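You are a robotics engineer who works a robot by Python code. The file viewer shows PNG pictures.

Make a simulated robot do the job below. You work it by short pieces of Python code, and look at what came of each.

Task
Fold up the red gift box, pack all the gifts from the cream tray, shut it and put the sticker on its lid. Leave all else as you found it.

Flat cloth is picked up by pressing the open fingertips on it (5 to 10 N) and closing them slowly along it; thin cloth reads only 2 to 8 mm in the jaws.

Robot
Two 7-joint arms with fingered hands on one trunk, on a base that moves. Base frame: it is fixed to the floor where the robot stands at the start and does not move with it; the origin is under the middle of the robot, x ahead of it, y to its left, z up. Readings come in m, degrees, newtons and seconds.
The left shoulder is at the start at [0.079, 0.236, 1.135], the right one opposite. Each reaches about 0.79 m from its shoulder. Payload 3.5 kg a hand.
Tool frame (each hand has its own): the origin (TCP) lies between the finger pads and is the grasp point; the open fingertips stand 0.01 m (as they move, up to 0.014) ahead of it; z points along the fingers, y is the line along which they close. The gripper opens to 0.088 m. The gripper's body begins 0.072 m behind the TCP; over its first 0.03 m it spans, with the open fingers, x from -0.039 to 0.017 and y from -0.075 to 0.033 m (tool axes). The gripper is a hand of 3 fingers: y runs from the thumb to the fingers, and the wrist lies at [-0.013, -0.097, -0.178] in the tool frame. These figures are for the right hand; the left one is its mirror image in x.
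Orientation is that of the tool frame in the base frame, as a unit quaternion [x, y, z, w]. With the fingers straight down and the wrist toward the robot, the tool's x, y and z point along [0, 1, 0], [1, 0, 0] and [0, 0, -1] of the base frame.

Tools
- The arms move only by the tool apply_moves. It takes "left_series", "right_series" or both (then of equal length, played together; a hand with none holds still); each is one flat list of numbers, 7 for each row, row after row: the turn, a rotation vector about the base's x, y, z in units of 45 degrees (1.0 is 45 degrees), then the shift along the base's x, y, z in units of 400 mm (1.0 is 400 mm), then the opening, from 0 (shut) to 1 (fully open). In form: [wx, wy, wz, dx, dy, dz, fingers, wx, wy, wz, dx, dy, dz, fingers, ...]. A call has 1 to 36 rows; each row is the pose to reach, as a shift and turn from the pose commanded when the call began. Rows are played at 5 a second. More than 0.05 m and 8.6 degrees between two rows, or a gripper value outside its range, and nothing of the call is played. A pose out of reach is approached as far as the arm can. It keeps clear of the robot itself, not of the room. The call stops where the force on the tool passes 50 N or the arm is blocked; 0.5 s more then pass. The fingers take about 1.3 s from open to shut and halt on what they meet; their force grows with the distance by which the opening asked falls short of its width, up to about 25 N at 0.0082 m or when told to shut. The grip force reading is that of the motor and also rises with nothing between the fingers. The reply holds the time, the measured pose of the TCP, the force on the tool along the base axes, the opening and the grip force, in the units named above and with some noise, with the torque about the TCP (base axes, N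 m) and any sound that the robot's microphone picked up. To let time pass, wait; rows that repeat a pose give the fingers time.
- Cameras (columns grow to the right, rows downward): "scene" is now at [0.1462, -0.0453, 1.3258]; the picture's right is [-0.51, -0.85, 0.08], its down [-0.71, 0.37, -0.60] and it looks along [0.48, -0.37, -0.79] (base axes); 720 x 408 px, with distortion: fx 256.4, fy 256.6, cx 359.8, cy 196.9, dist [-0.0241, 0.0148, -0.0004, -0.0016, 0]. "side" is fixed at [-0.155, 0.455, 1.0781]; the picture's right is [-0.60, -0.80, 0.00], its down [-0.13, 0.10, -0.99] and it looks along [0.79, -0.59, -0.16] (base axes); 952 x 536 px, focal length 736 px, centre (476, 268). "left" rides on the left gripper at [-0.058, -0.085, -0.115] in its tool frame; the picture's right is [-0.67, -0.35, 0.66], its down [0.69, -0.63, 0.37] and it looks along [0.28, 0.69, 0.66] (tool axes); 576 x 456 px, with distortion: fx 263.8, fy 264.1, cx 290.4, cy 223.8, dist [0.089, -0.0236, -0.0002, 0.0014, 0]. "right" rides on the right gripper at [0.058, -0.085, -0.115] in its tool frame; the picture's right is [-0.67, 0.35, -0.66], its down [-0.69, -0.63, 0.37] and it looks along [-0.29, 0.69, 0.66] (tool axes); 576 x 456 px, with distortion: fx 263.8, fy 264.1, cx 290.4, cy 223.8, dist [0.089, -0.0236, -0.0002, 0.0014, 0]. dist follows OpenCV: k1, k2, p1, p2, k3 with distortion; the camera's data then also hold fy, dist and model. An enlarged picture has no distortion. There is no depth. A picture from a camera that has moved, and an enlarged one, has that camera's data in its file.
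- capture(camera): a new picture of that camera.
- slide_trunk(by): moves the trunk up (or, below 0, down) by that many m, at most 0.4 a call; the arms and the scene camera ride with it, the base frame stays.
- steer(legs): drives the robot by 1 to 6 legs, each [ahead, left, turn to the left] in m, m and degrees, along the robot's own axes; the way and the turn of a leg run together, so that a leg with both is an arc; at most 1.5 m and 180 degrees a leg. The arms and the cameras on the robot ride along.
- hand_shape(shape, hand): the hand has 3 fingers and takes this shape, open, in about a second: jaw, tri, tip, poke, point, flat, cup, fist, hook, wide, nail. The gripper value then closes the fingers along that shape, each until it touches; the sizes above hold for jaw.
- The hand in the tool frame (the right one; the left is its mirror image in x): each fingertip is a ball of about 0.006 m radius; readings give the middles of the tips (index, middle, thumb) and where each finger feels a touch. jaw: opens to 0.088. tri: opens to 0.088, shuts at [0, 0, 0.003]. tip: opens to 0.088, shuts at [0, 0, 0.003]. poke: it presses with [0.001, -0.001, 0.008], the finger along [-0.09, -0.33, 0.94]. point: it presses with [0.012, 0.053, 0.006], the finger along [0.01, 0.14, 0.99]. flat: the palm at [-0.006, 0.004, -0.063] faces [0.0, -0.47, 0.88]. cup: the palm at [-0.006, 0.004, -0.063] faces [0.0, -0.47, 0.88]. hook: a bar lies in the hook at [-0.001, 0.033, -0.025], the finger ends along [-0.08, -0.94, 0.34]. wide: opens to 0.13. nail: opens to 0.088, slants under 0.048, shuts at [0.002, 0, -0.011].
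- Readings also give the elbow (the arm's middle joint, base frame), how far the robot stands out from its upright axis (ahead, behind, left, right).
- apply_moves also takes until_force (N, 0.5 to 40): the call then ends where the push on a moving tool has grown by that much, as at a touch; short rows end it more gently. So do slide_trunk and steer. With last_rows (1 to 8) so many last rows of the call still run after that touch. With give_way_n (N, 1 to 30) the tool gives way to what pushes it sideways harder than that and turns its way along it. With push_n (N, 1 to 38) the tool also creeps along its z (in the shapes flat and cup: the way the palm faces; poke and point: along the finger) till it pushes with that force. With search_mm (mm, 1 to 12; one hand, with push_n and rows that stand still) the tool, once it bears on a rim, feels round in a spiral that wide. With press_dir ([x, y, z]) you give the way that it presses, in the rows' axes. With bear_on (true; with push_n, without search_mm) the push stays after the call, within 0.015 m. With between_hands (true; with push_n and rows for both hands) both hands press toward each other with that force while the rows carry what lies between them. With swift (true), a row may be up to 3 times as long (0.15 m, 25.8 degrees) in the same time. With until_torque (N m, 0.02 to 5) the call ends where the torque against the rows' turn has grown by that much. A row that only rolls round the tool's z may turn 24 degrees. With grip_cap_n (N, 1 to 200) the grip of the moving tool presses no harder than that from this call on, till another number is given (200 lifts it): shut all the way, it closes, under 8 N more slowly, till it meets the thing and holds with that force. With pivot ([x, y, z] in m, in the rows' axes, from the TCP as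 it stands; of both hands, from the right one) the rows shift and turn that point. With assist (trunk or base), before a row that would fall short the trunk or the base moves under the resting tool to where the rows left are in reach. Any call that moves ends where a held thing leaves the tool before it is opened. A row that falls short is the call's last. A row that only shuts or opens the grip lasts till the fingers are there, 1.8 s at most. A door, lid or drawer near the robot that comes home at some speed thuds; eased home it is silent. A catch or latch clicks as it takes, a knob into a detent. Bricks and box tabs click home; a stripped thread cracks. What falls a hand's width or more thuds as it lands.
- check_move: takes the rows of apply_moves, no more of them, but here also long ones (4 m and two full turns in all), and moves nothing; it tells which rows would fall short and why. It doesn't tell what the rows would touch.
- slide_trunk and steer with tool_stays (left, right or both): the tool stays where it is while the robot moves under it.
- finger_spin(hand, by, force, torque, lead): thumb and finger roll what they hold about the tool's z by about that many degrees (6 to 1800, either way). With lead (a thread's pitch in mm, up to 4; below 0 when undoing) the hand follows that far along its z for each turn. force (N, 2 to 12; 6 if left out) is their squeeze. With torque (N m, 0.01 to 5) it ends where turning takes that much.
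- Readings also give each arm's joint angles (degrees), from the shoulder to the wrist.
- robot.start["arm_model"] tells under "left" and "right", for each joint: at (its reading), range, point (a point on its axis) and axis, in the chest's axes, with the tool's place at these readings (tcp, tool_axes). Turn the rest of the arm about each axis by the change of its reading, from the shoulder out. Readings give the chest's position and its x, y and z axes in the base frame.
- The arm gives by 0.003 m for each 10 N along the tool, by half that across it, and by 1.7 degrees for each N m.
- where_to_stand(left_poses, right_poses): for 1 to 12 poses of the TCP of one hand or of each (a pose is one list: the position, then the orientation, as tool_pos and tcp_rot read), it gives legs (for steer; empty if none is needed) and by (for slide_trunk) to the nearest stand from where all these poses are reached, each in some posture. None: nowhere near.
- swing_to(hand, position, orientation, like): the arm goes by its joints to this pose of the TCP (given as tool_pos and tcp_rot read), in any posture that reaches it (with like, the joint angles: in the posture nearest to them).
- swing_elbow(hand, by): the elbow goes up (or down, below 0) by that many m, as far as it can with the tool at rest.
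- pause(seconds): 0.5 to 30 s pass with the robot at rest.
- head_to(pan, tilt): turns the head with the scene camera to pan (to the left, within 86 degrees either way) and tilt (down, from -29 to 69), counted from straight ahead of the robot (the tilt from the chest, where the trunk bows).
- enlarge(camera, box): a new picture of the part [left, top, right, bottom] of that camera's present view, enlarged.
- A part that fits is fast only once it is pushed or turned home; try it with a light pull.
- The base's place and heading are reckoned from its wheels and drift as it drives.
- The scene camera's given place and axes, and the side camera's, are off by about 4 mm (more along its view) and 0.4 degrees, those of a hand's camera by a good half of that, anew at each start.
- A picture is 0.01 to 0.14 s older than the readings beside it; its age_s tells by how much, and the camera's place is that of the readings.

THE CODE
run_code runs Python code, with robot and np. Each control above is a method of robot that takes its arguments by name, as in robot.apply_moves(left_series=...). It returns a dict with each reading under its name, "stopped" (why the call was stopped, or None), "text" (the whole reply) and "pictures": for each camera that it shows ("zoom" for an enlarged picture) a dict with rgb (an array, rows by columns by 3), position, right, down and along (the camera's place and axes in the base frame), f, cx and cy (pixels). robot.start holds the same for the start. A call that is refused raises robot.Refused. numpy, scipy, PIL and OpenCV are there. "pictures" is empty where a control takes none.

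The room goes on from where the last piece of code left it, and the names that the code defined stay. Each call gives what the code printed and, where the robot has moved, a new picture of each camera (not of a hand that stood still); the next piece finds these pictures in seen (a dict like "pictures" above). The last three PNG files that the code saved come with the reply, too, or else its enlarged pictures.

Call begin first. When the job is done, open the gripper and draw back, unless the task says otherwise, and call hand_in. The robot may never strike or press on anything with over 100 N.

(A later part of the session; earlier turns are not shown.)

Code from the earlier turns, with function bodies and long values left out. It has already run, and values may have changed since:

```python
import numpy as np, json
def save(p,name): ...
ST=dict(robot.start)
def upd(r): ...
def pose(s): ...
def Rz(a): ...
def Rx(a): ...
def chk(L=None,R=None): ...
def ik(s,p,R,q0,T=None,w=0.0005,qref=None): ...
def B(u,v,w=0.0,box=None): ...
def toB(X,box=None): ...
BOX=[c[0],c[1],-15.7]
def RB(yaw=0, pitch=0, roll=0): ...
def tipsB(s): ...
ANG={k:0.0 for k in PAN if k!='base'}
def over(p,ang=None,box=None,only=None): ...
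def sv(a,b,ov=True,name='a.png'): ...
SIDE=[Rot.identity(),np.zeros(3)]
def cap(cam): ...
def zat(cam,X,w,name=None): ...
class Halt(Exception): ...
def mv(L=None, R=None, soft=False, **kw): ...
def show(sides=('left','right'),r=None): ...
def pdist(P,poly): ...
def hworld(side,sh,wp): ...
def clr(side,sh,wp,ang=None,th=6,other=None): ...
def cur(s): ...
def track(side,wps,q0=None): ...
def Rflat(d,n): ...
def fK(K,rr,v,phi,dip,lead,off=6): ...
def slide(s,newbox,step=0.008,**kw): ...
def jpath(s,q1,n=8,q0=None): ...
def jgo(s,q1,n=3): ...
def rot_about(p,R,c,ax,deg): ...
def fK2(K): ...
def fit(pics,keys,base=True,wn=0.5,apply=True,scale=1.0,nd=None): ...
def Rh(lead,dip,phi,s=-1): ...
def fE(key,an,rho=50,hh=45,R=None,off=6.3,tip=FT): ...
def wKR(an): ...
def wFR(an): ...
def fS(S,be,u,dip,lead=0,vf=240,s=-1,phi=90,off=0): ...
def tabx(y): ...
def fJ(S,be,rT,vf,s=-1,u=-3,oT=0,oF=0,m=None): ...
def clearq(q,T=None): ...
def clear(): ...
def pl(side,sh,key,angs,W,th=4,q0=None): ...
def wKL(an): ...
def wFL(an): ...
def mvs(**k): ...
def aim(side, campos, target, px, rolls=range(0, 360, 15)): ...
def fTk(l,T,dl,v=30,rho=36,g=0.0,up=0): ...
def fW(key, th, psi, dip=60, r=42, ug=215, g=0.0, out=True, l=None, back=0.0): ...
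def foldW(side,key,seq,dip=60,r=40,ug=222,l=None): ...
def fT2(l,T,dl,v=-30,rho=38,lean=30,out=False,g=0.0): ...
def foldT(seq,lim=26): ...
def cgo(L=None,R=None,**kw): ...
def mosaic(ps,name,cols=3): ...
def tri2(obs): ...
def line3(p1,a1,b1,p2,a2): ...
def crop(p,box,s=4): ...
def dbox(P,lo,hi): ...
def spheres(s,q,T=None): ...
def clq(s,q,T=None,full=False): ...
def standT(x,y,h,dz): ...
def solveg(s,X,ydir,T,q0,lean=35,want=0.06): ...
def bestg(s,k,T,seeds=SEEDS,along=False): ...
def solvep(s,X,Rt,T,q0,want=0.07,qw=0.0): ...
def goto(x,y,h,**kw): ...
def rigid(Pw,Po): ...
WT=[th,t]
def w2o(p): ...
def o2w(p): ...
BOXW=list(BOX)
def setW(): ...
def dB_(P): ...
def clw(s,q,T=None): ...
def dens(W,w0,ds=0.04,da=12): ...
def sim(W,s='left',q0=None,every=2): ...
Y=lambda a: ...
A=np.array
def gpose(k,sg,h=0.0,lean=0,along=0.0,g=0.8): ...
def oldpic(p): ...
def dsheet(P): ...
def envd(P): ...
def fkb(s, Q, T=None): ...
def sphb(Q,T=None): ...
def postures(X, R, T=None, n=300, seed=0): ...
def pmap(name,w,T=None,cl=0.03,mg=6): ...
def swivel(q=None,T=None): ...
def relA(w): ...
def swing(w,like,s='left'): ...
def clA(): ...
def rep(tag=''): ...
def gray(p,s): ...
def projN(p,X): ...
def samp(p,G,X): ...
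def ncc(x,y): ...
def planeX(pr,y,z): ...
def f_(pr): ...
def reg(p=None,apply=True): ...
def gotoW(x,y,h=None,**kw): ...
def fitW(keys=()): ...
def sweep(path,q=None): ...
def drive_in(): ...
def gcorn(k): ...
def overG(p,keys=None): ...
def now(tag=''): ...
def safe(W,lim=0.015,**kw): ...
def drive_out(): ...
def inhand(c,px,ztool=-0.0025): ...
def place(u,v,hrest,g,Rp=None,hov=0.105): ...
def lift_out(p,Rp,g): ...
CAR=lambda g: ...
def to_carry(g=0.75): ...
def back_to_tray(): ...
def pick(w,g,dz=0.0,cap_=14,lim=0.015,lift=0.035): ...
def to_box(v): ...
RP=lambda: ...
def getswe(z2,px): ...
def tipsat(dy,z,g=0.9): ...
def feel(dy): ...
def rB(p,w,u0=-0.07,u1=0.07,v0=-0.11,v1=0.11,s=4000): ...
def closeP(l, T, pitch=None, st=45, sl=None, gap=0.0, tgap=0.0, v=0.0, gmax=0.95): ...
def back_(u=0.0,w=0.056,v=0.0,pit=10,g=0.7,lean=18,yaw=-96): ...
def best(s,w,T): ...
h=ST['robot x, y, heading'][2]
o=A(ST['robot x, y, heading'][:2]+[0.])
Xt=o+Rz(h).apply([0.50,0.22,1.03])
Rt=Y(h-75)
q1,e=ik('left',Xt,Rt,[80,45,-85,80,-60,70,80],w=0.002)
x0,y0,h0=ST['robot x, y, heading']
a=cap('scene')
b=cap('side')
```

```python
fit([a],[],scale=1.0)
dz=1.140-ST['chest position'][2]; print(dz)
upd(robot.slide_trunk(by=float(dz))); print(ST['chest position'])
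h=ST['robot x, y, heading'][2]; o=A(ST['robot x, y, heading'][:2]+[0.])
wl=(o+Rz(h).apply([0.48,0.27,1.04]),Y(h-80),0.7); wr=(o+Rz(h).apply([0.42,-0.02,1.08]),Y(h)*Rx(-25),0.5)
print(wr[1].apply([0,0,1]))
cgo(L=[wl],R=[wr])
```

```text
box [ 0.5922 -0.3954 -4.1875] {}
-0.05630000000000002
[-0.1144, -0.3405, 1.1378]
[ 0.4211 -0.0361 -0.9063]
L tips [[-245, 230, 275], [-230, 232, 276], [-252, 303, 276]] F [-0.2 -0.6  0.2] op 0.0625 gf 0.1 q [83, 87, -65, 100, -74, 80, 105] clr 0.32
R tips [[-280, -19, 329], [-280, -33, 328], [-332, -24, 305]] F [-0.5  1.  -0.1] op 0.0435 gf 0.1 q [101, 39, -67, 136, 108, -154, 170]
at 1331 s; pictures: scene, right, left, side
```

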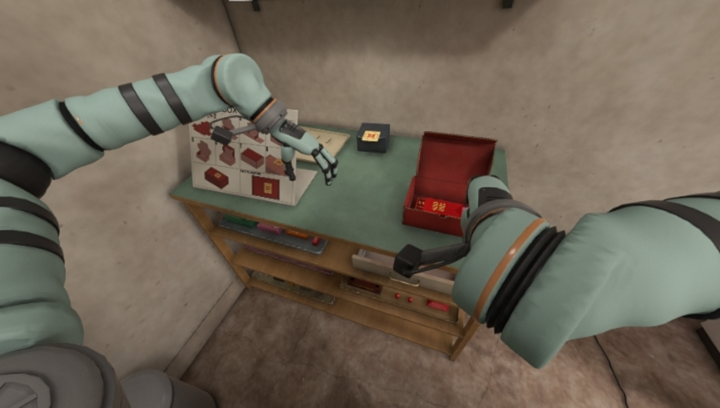

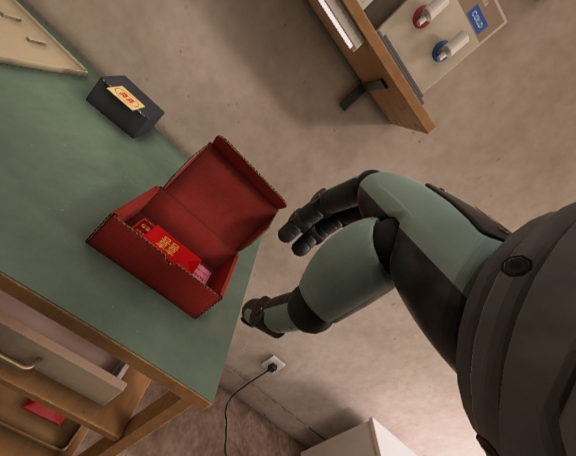

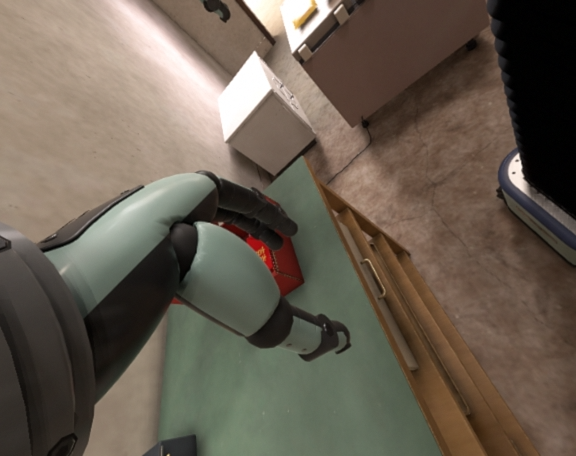

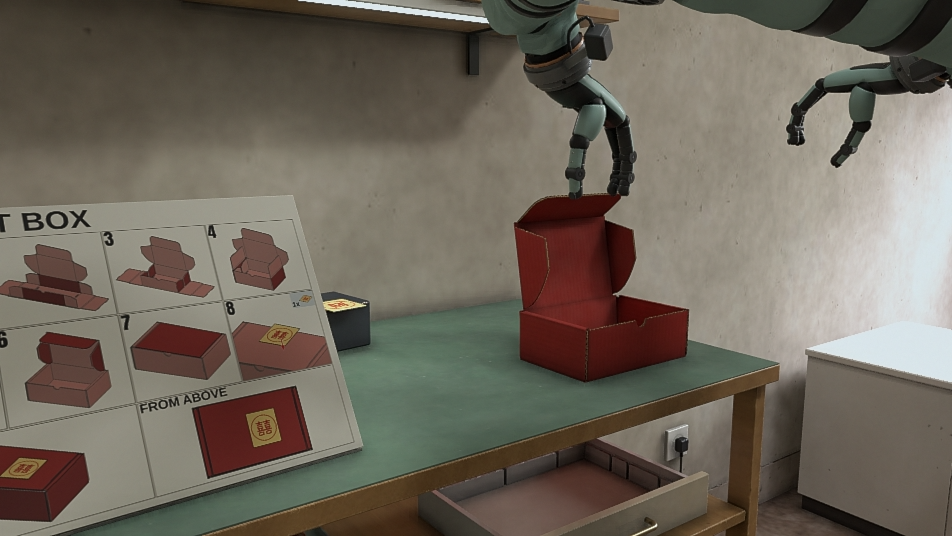

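```python
g_=B(-0.48,-0.05); goto(g_[0],g_[1],BOX[2])
upd(robot.head_to(pan=5,tilt=42))
cgo(R=[(B(-0.03,-0.10,0.33),RB(0,25),0.5)],quiet=True)
a=cap('scene'); b=cap('side'); cr=cap('right'); cl=cap('left')
_,b1_=fit([a],[],apply=False); _,b2_=fit([cr],[],apply=False); _,b3_=fit([cl],[],apply=False)
mosaic([over(a),over(cr),over(cl)],'a.png'); show()
```

```text
None [0.116, -0.4113, -4.5] None
box [ 0.5917 -0.3967 -4.1875] {}
box [ 0.591  -0.3967 -3.1875] {}
box [ 0.5917 -0.3987 -4.1875] {}
L tips [[8, 182, 274], [22, 185, 275], [1, 256, 276]] F [ 0.1 -0.3 -0.2] op 0.0625 gf 0.0 q [83, 87, -65, 100, -74, 80, 105] clr 0.22
R tips [[-3, -96, 341], [-2, -111, 340], [-54, -102, 316]] F [ 0.7  0.1 -0.1] op 0.0435 gf 0.1 q [98, 47, -64, 137, 97, -142, 155]
at 1336 s; pictures: scene, right, left, side
```

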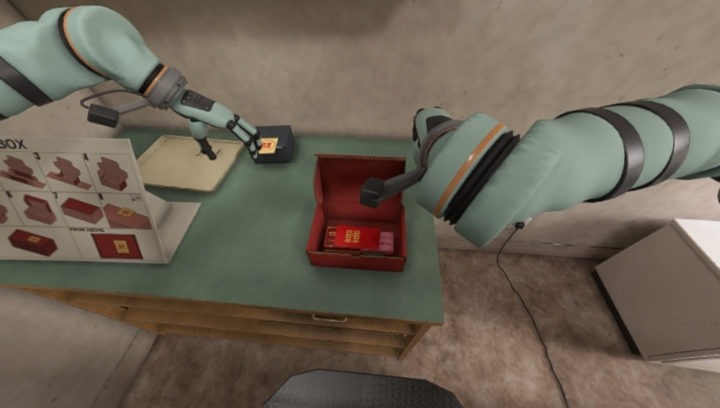

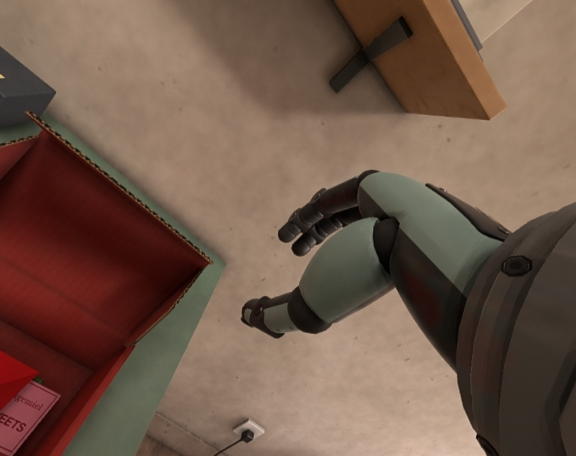

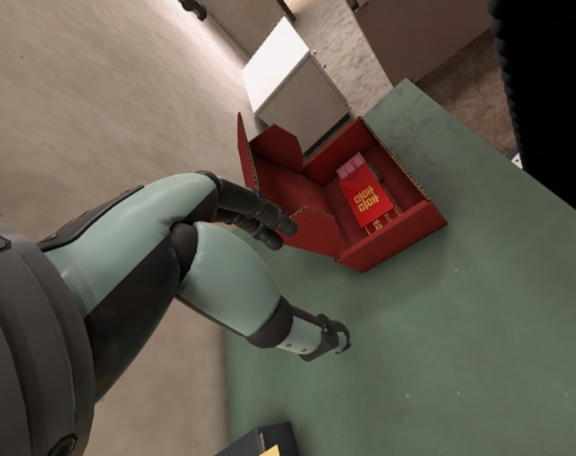

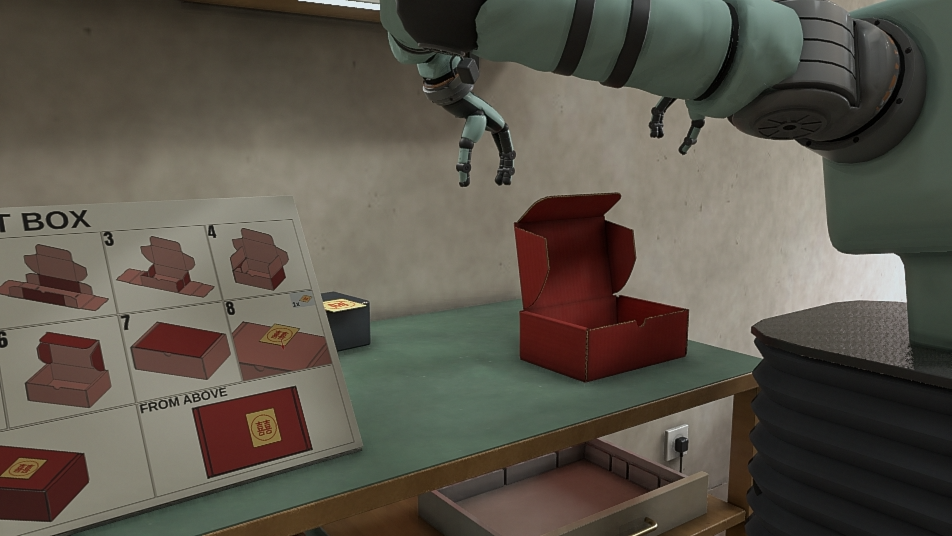

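```python
BOX[:]=[0.5916,-0.3972,-4.1]
def recal2(cam_pic_fn,n=2):
    for i in range(n):
        b=cam_pic_fn(); _,b2=fit([b],[],apply=False,scale=1.0 if i==0 else 0.4)
        Rr_=Rz(BOX[2]-b2[2]); t=np.array([BOX[0],BOX[1],0])-Rr_.apply([b2[0],b2[1],0])
        SIDE[0]=Rr_*SIDE[0]; SIDE[1]=Rr_.apply(SIDE[1])+t
recal2(lambda:cap('side'),2)
zs=lambda w=330,h=0.12: zat('side',B(0,0,h),w)
recal2(lambda:zs(),1)
z=zs(); fit([z,cl],['lid','T'],base=False,scale=0.5)
za=zat('scene',B(0,0,0.1),240)
save(over(z),'a.png'); mosaic([over(za),over(cl)],'b.png',2)
# world<->odometry from the box
WT[0]=np.radians(BOX[2]-BOXW[2]); cs,sn=np.cos(WT[0]),np.sin(WT[0]); WT[1]=A(BOX[:2])-A([[cs,-sn],[sn,cs]])@A(BOXW[:2]); print(WT)
```

```text
box [ 0.6054 -0.3647 -1.1   ] {}
box [ 0.5916 -0.3972 -4.1   ] {}
box [ 0.5891 -0.394  -5.1   ] {}
box [ 0.5916 -0.3972 -4.1   ] {'lid': -11.9, 'T': 63.8}
[np.float64(-0.05759586531581287), array([0.0089, 0.0068])]
at 1336 s; pictures: a.png, b.png
```

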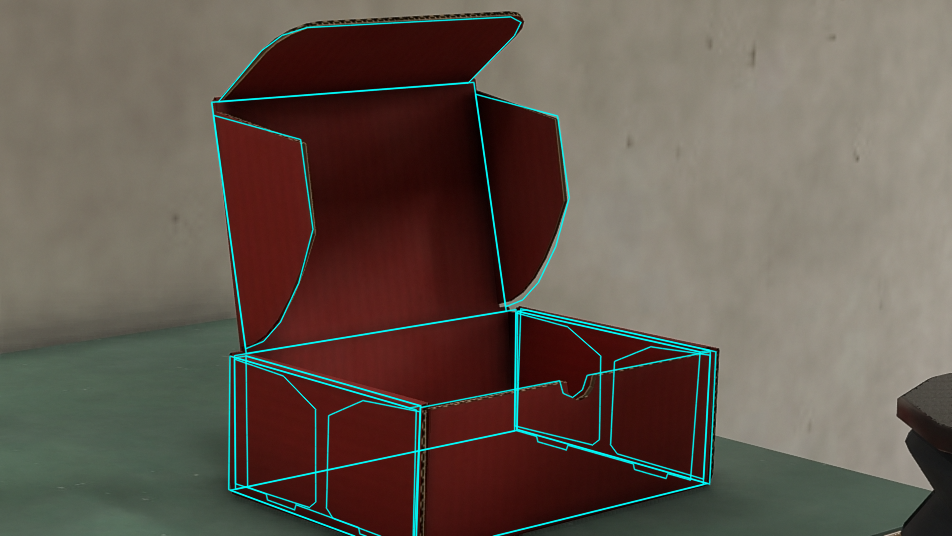

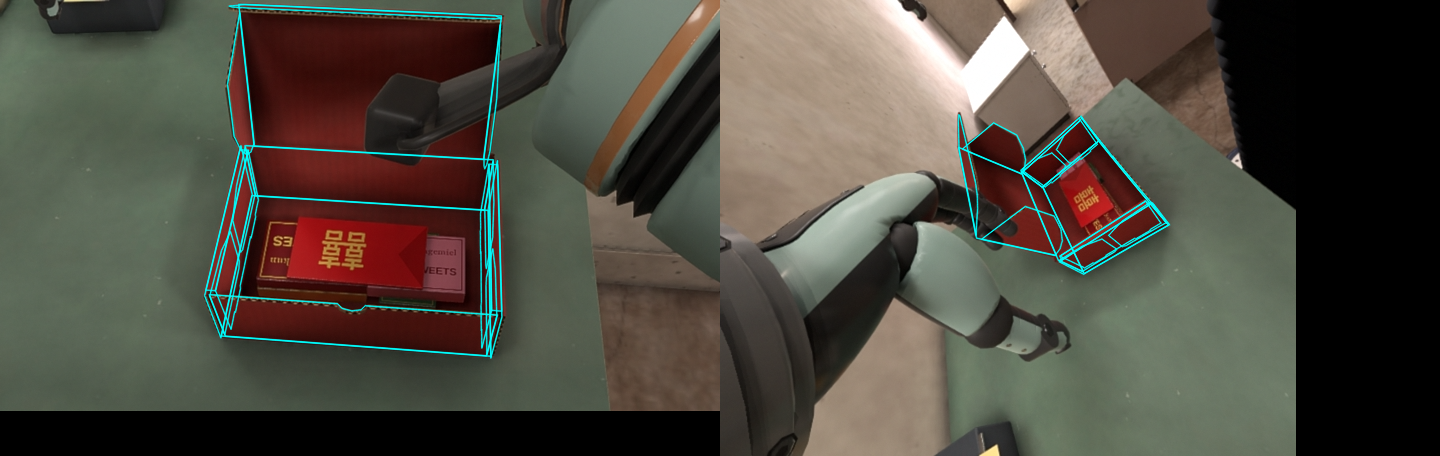

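```python
SEQ=[(-12,64,0,8,8),(2,71,0,8,0),(11,80,0,6,0),(18,90,0,3,0),(28,95,0,0,0),(38,98,0,0,0),(46,100,6,0,0),(54,103,14,0,0),(60,107,22,0,0),(64,108,26,0,0),(69,106,28,0,0)]
PS=[closeP(l,T,pt,gap=gap,tgap=tg)[0] for l,T,pt,gap,tg in SEQ]
w0=PS[0]; pre=(w0[0]+[0,0,0.045],w0[1],w0[2])
for t in track('right',[pre]+PS): print(t)
chk(R=[pre]+PS)
cgo(R=[pre,w0])
def lk(name='a.png',ov=True,h=0.13):
    z=zs(h=h); c=cap('left'); d=cap('right')
    f=over if ov else (lambda p:p['rgb'])
    save(f(z),name); mosaic([f(c),f(d)],'b.png',2); return z,c,d
z,c,d=lk()
```

```text
([96, 23, -57, 80, 89, -115, 107], np.float64(0.0))
([92, 23, -59, 81, 83, -111, 107], np.float64(0.0))
([91, 25, -62, 93, 87, -116, 119], np.float64(0.0))
([89, 26, -65, 99, 87, -118, 125], np.float64(0.0))
([88, 26, -67, 102, 86, -119, 129], np.float64(0.0))
([86, 25, -69, 106, 85, -120, 133], np.float64(0.0))
([84, 25, -71, 107, 83, -120, 135], np.float64(0.0))
([83, 24, -75, 111, 76, -123, 141], np.float64(0.0))
([81, 22, -80, 114, 68, -128, 148], np.float64(0.0))
([78, 20, -85, 114, 60, -133, 155], np.float64(0.0))
([77, 19, -88, 114, 56, -136, 157], np.float64(0.0))
([76, 18, -90, 113, 53, -137, 159], np.float64(0.0))
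every row is in reach
right fingertips at the last pose, as now bent (base frame): [[0.579, -0.393, 0.871], [0.578, -0.407, 0.871], [0.528, -0.394, 0.845]]
R tips [[128, 8, 244], [127, -7, 244], [77, 3, 245]] F [-1.  -0.4 -0.2] op 0.0373 gf 0.0 q [90, 21, -55, 81, 82, -115, 107]
at 1340 s; pictures: scene, right, side, a.png, b.png
```

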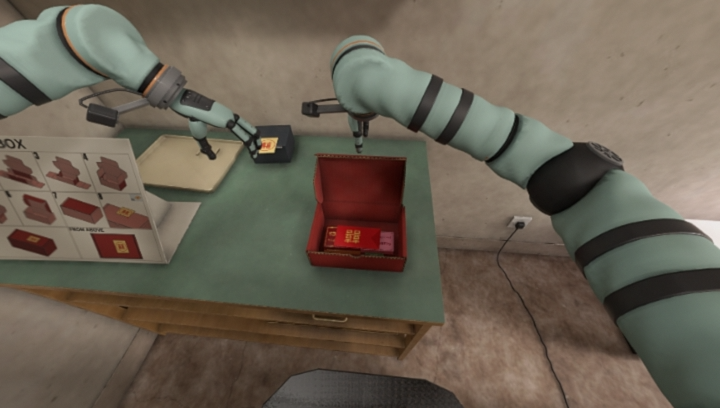

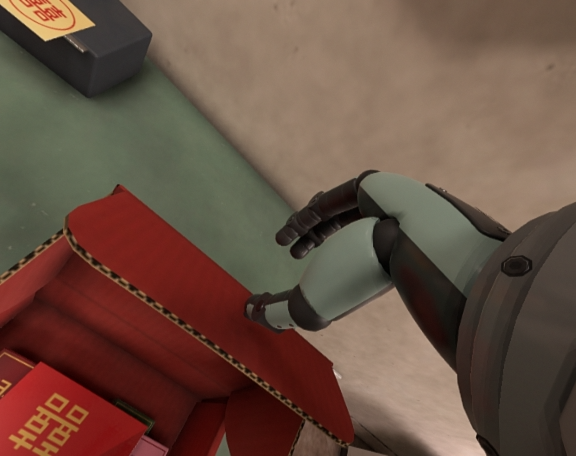

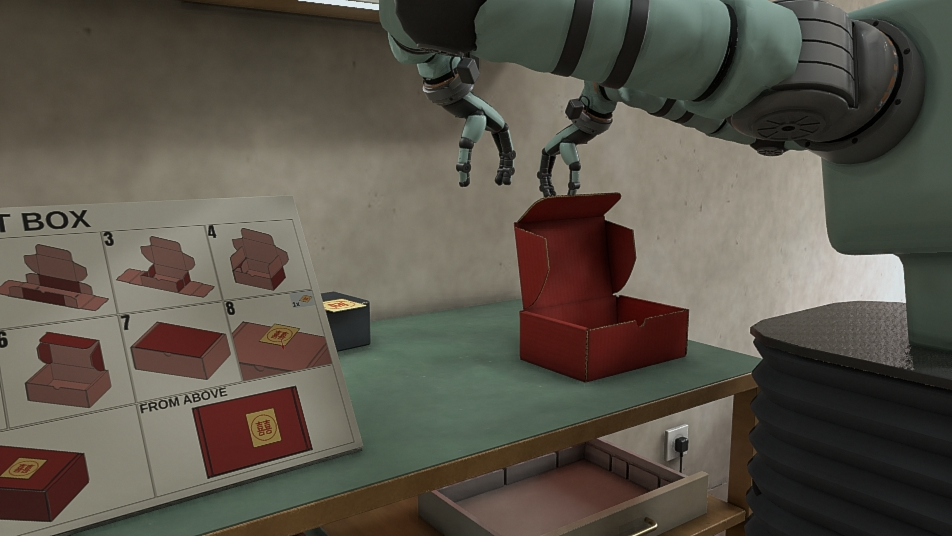

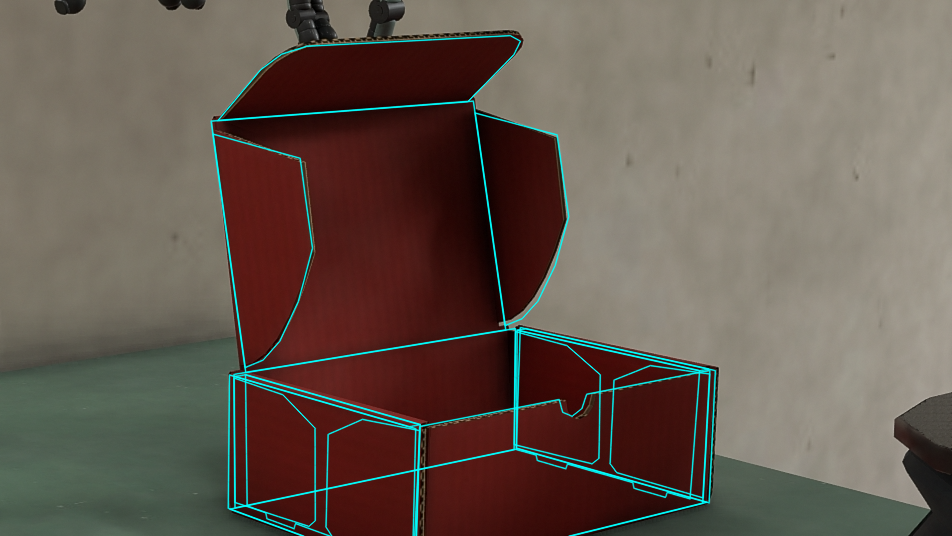

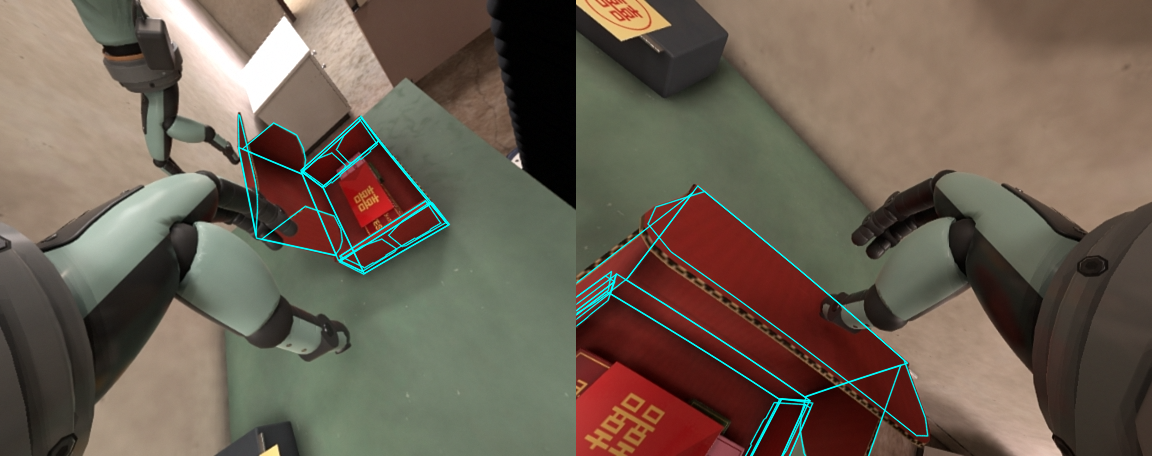

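```python
def mvr(**kw):
    for i in range(3):
        try: return mv(quiet=True,**kw)
        except Halt as e:
            if 'left the' in str(e) or 'held' in str(e): print('retry:',str(e)[:80]); continue
            raise
def stepC(l,T,pt,gap=0,tg=0,lim=15,**kw):
    w,i=closeP(l,T,pt,gap=gap,tgap=tg,**kw); r=mvr(R=[w],step=0.008,rstep=3,hold=2)
    F=Rz(-BOX[2]).apply(ST['right_wrist_force']); FL=Rz(-BOX[2]).apply(ST['left_wrist_force'])
    print(l,T,'F',F.round(1),'FL',FL.round(1),'tips',tipsB('right').round(0).astype(int).tolist(),'touch',ST.get('right_touch') if 'right_touch' in r else None,r.get('heard'))
    ANG.update(lid=l,T=T)
    if np.linalg.norm(F)>lim: raise Halt('force')
stepC(-8,66,0,8); stepC(2,71,0,8); stepC(11,80,0,6)
z,c,d=lk(); fit([z,c],['lid','T'],base=False,scale=0.6,apply=False)
```

```text
-8 66 F [-0.2  0.4  1.2] FL [-0.1 -0.4  0.1] tips [[114, 3, 235], [115, -11, 236], [62, -2, 237]] touch [None, None, [0.0035, -0.0313, 0.0095]] None
2 71 F [ 0.5 -1.1  0.6] FL [-0.3 -0.4  0.6] tips [[85, 7, 229], [85, -7, 229], [29, 2, 230]] touch [None, None, [0.0029, -0.0322, 0.0096]] None
11 80 F [ 0.7 -0.9  2. ] FL [-0.3  0.3 -1.3] tips [[59, 5, 214], [60, -9, 213], [3, 0, 215]] touch [None, None, [0.0042, -0.0326, 0.0092]] None
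box [ 0.5916 -0.3972 -4.1   ] {'lid': 12.8, 'T': 78.5}
at 1344 s; pictures: scene, right, side, a.png, b.png
```

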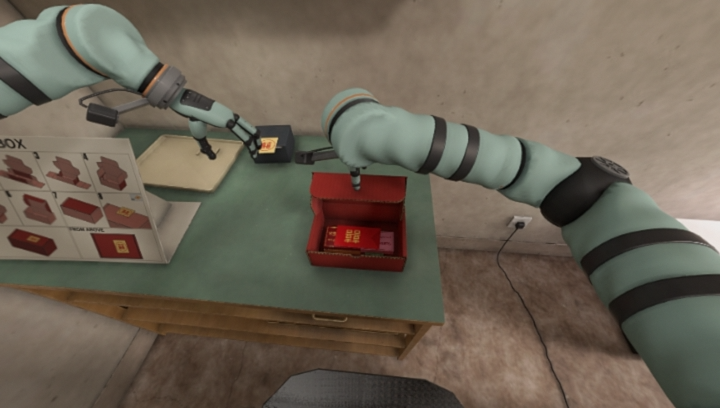

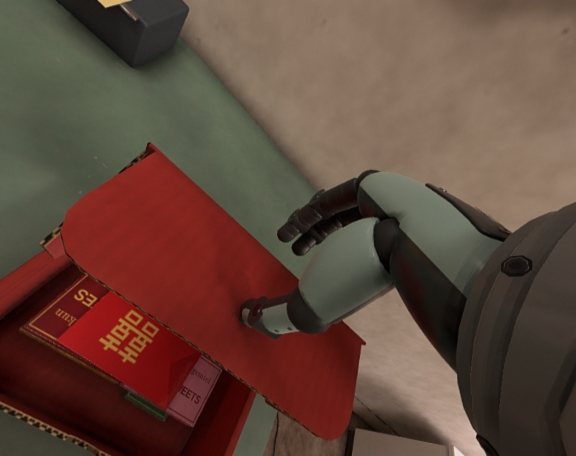

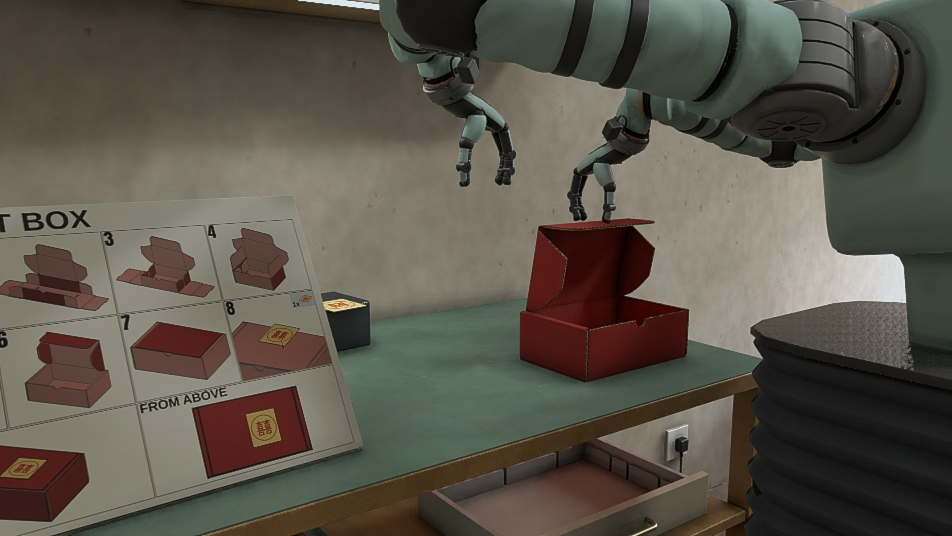

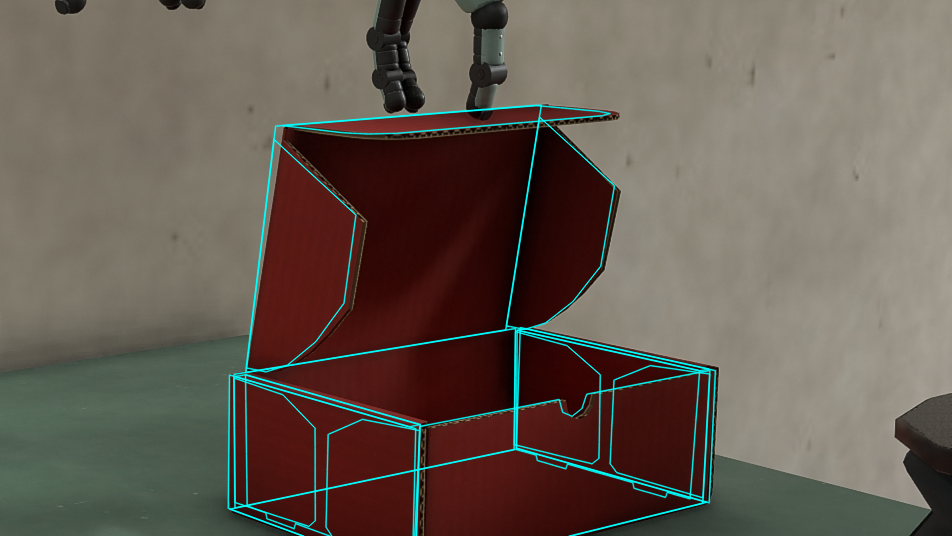

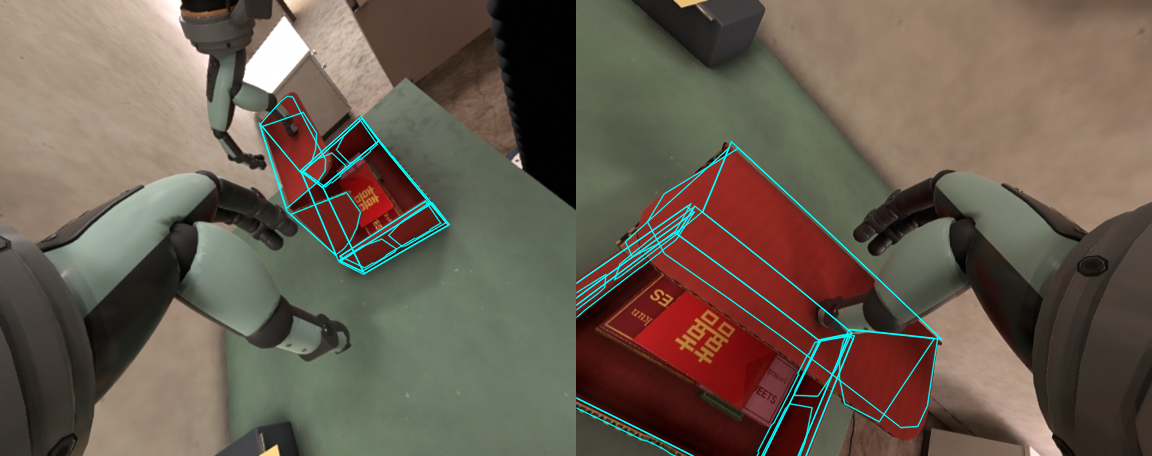

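```python
stepC(19,88,0,4); stepC(28,93,0,2); stepC(38,96,0,1)
z,c,d=lk(); fit([z,c],['lid','T'],base=True,scale=0.6,apply=False)
```

```text
19 88 F [-0.   0.1  1.9] FL [ 0.   0.  -0.2] tips [[45, 6, 198], [45, -9, 199], [-16, -1, 198]] touch [None, None, [0.0016, -0.033, 0.009]] None
28 93 F [-0.2  0.1  2.4] FL [-0.6 -0.2  0.2] tips [[29, 4, 178], [29, -10, 177], [-34, -2, 179]] touch [None, None, [-0.0002, -0.0306, 0.0072]] None
38 96 F [-1.   0.9  2. ] FL [ 0.5 -0.4  0. ] tips [[20, 2, 156], [20, -11, 157], [-48, -3, 158]] touch [None, None, [0.0005, -0.0314, 0.0053]] None
box [ 0.5903 -0.3984 -4.22  ] {'lid': 40.0, 'T': 90.6}
at 1348 s; pictures: scene, right, side, a.png, b.png
```

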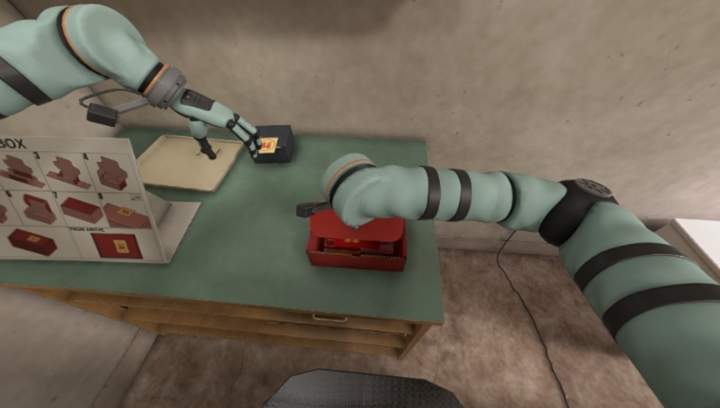

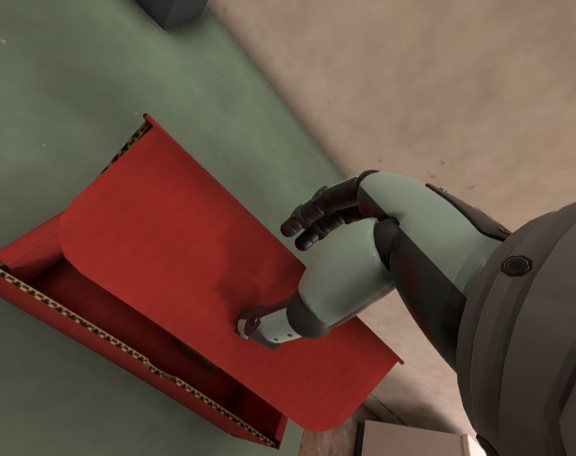

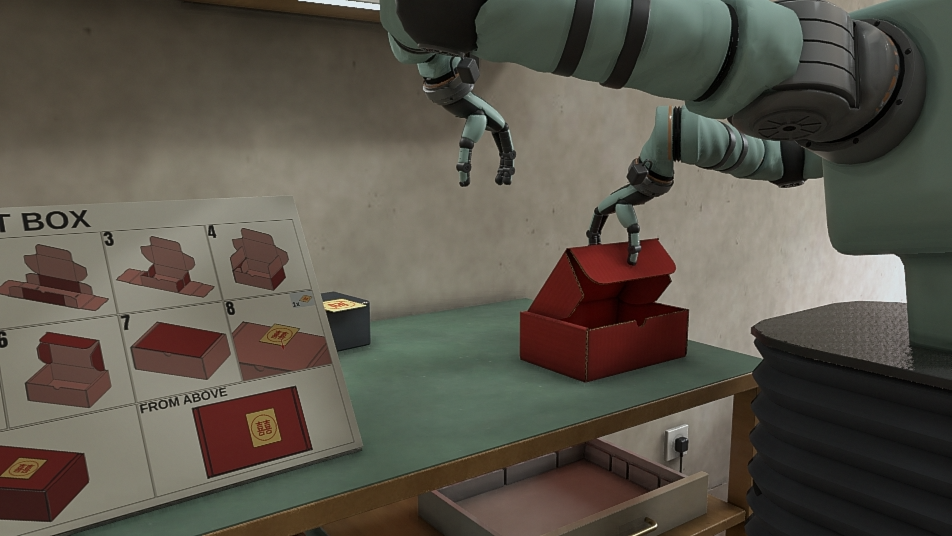

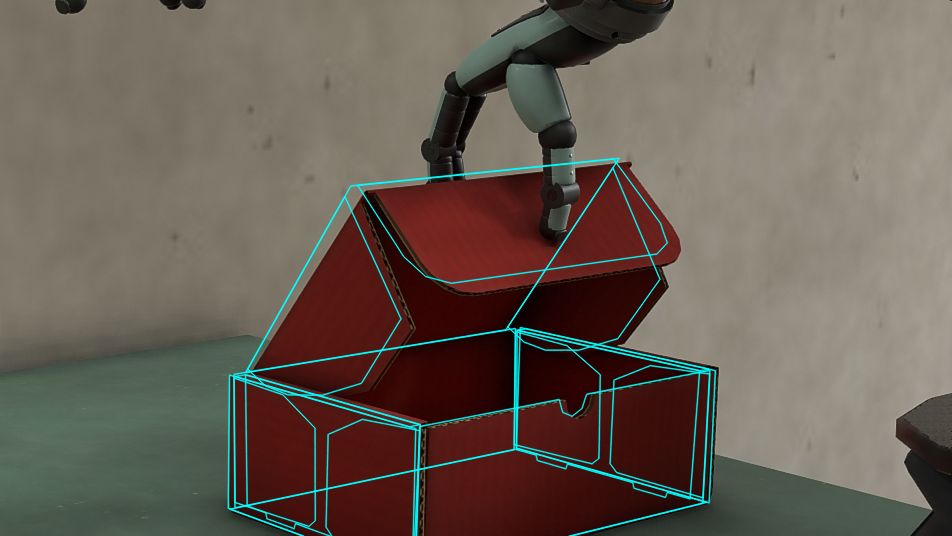

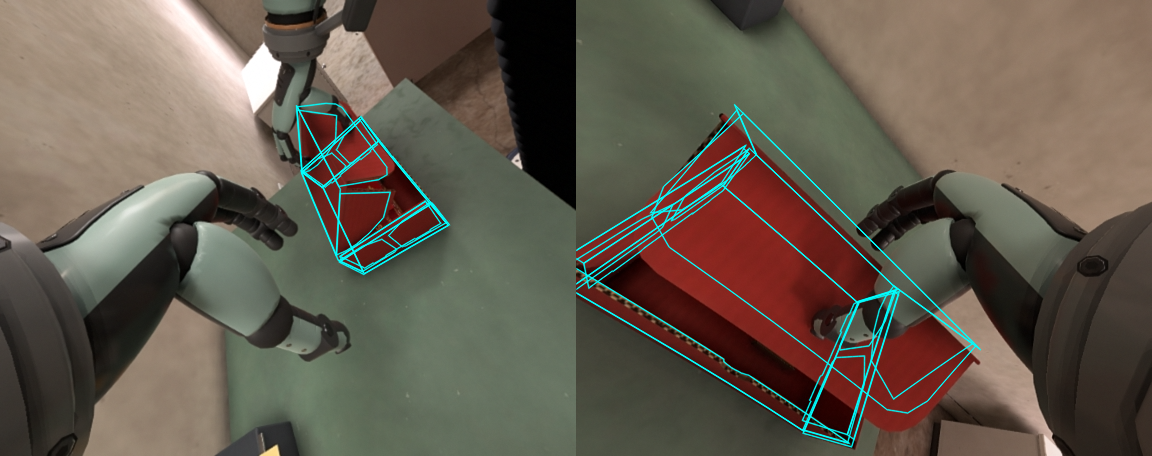

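```python
ANG.update(lid=41.5,T=91); BOX[:]=[0.591,-0.3978,-4.15]
wb=back_(u=0.003,lean=17,yaw=-89,pit=5)
WL_=[(B(0.11,0.15,0.20),wb[1],0.7),(wb[0]+Rz(BOX[2]).apply([0.022,0.0,0.05]),wb[1],0.7),(wb[0]+Rz(BOX[2]).apply([0.008,0,0]),wb[1],0.7),wb]
D=dens(WL_,tuple(pose('left')[:2])+(0.7,),0.03,10); tr=track('left',D)
for w,t in zip(D,tr): print(np.round(toB(w[0])*1000),t,clr('left','jaw',(w[0],w[1],0.7),th=10,other=cur('right')))
chk(L=WL_)
```

```text
[ 28. 208. 263.] ([84, 79, -67, 92, -75, 83, 102], np.float64(0.0)) 
[ 48. 193. 248.] ([84, 72, -69, 83, -75, 87, 98], np.float64(0.0)) 
[ 69. 179. 232.] ([85, 64, -71, 73, -75, 92, 93], np.float64(0.0)) 
[ 89. 164. 216.] ([87, 56, -73, 60, -75, 98, 86], np.float64(0.0)) 
[110. 150. 200.] ([89, 45, -77, 41, -76, 108, 75], np.float64(0.0)) 
[109. 125. 184.] ([87, 43, -75, 43, -75, 103, 78], np.float64(0.0)) 
[109. 100. 169.] ([86, 40, -75, 43, -75, 100, 81], np.float64(0.0)) 
[108.  75. 153.] ([86, 37, -74, 43, -75, 96, 84], np.float64(0.0)) 
[107.  50. 137.] ([85, 33, -74, 41, -75, 94, 85], np.float64(0.0)) 
[107.  25. 122.] ([85, 29, -74, 38, -75, 92, 86], np.float64(0.0)) 
[106.   0. 106.] ([84, 24, -74, 33, -75, 91, 85], np.float64(0.0)) 
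[99.  0. 81.] ([82, 24, -74, 34, -75, 88, 85], np.float64(0.0)) 
[92. -0. 56.] ([80, 23, -74, 33, -75, 86, 85], np.float64(0.0)) K:idxT+10
[84. -0. 56.] ([78, 26, -74, 40, -75, 83, 88], np.float64(0.0)) K:idxT+2,idxD+3,idxM+3 lid:idxM+4,idxD+5,thM+8
every row is in reach
left fingertips at the last pose, as now bent (base frame): [[0.669, -0.441, 0.817], [0.683, -0.442, 0.814], [0.676, -0.368, 0.811]]
at 1348 s; pictures: scene, side
```

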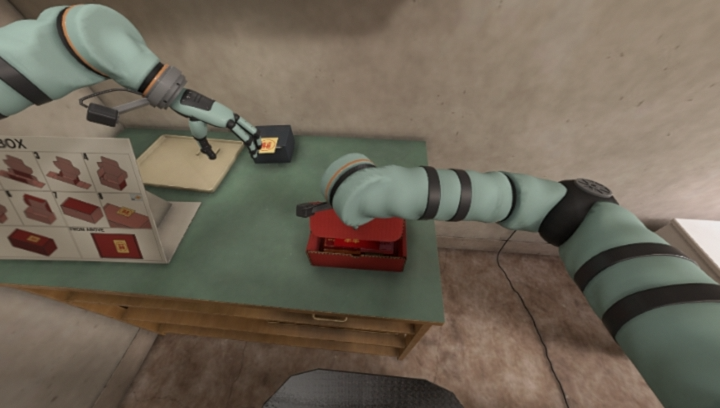

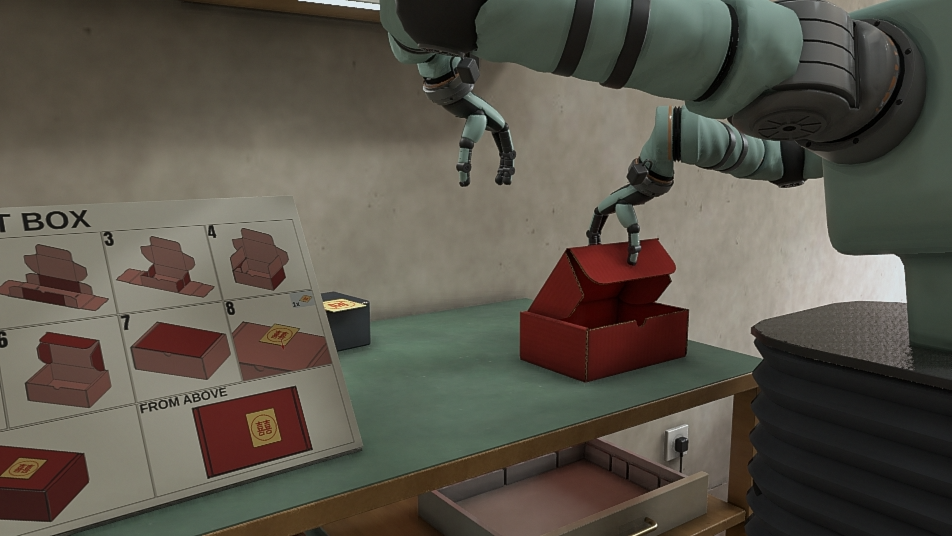

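```python
wb=back_(u=0.0005,lean=17,yaw=-86,pit=5)
WL_=[(B(0.11,0.15,0.20),wb[1],0.7),(wb[0]+Rz(BOX[2]).apply([0.022,0.0,0.05]),wb[1],0.7),(wb[0]+Rz(BOX[2]).apply([0.007,0,0]),wb[1],0.7)]
print(clr('left','jaw',wb,th=6))
cgo(L=WL_,quiet=True,step=0.025)
r=mv(L=[wb],step=0.002,hold=2); show()
z,c,d=lk()
```

```text
K:thT+0,thD+1,idxT+1 lid:thM+3,idxM+4,thD+4
L tips [[80, -37, 57], [94, -36, 53], [78, 36, 52]] F [0.5 0.7 0.6] op 0.0625 gf 0.0 q [78, 30, -74, 48, -75, 78, 97] clr 0.25
L tips [[80, -37, 57], [94, -36, 53], [78, 36, 52]] F [0.5 0.7 0.6] op 0.0625 gf 0.0 q [78, 30, -74, 48, -75, 78, 97] clr 0.25
R tips [[20, 3, 156], [21, -11, 157], [-46, -2, 156]] F [-0.9  0.1  2.4] op 0.0543 gf 0.0 q [80, 23, -67, 108, 83, -126, 136]
at 1354 s; pictures: scene, left, side, a.png, b.png
```

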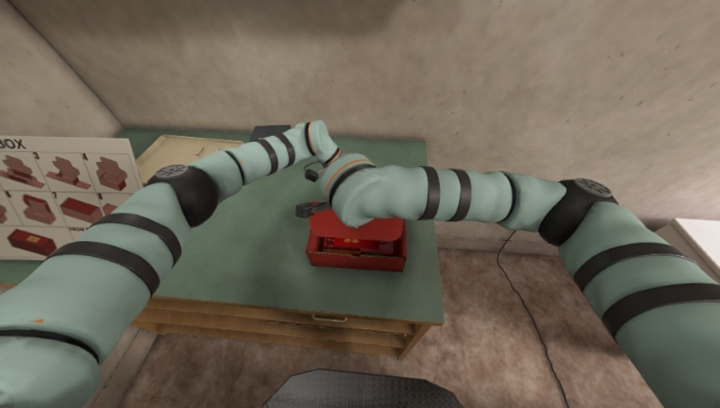

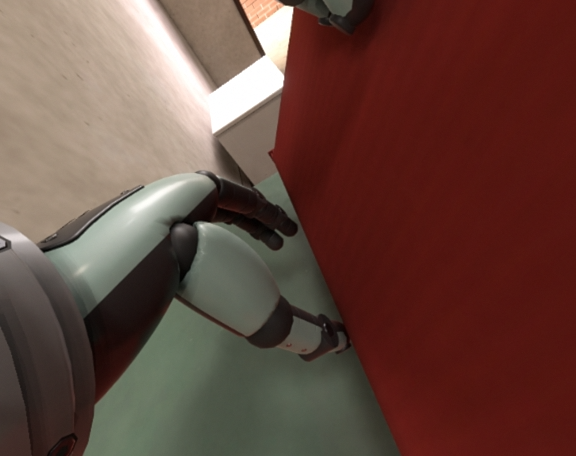

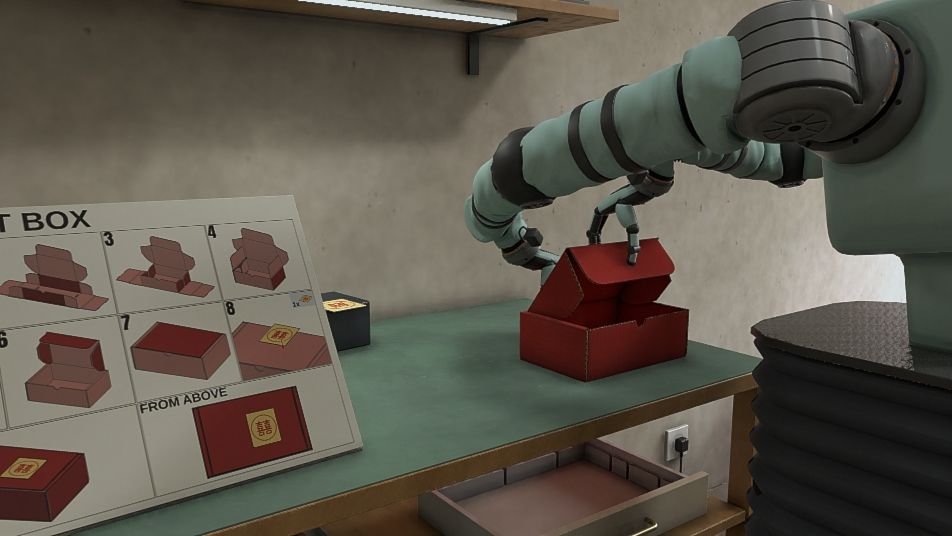

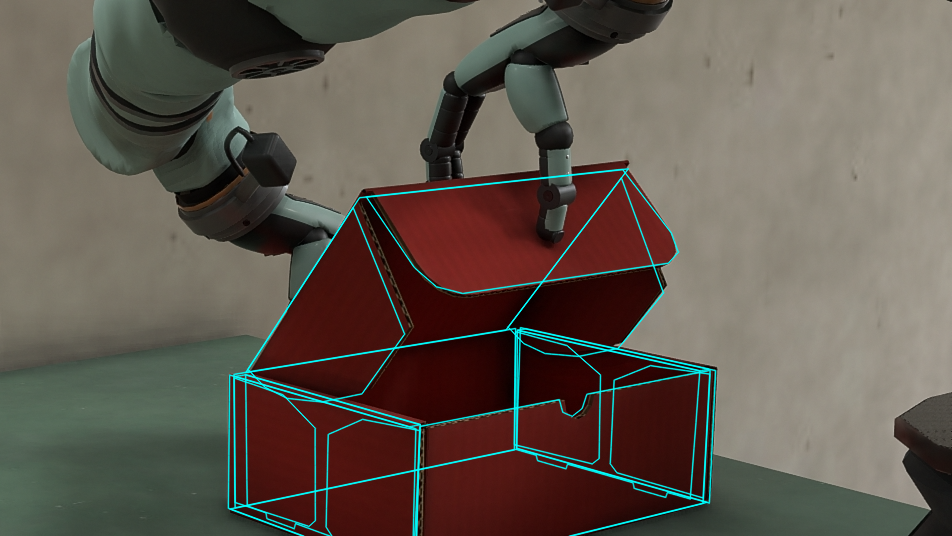

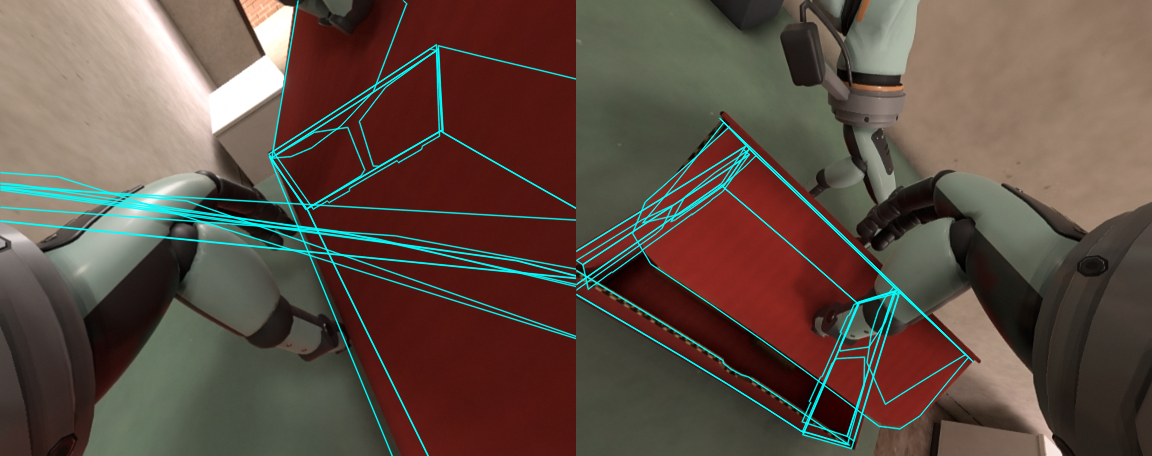

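```python
stepC(46,97,5,0,st=39); stepC(52,102,12,0,st=39); stepC(58,106,19,0,st=39)
z,c,d=lk(h=0.10); fit([z,d],['lid','T'],base=False,scale=0.4,apply=False)
```

```text
46 97 F [-0.5 -0.6  2.4] FL [-0.8  0.2 -0.1] tips [[5, 7, 148], [5, -8, 149], [-57, 0, 145]] touch [None, None, [-0.001, -0.0269, 0.0062]] None
52 102 F [-2.1  0.   2.3] FL [ 0.5 -1.   0.4] tips [[2, 5, 141], [3, -9, 141], [-59, 1, 127]] touch [None, None, [0.0001, -0.0269, 0.0068]] None
58 106 F [-1.4 -0.4  2. ] FL [ 0.6 -0.1  0.1] tips [[-6, 6, 132], [-5, -8, 132], [-62, 1, 112]] touch [[0.0054, 0.0238, 0.0056], None, [0.0001, -0.0275, 0.0061]] None
box [ 0.591  -0.3978 -4.15  ] {'lid': 57.7, 'T': 102.8}
at 1359 s; pictures: scene, right, side, a.png, b.png
```

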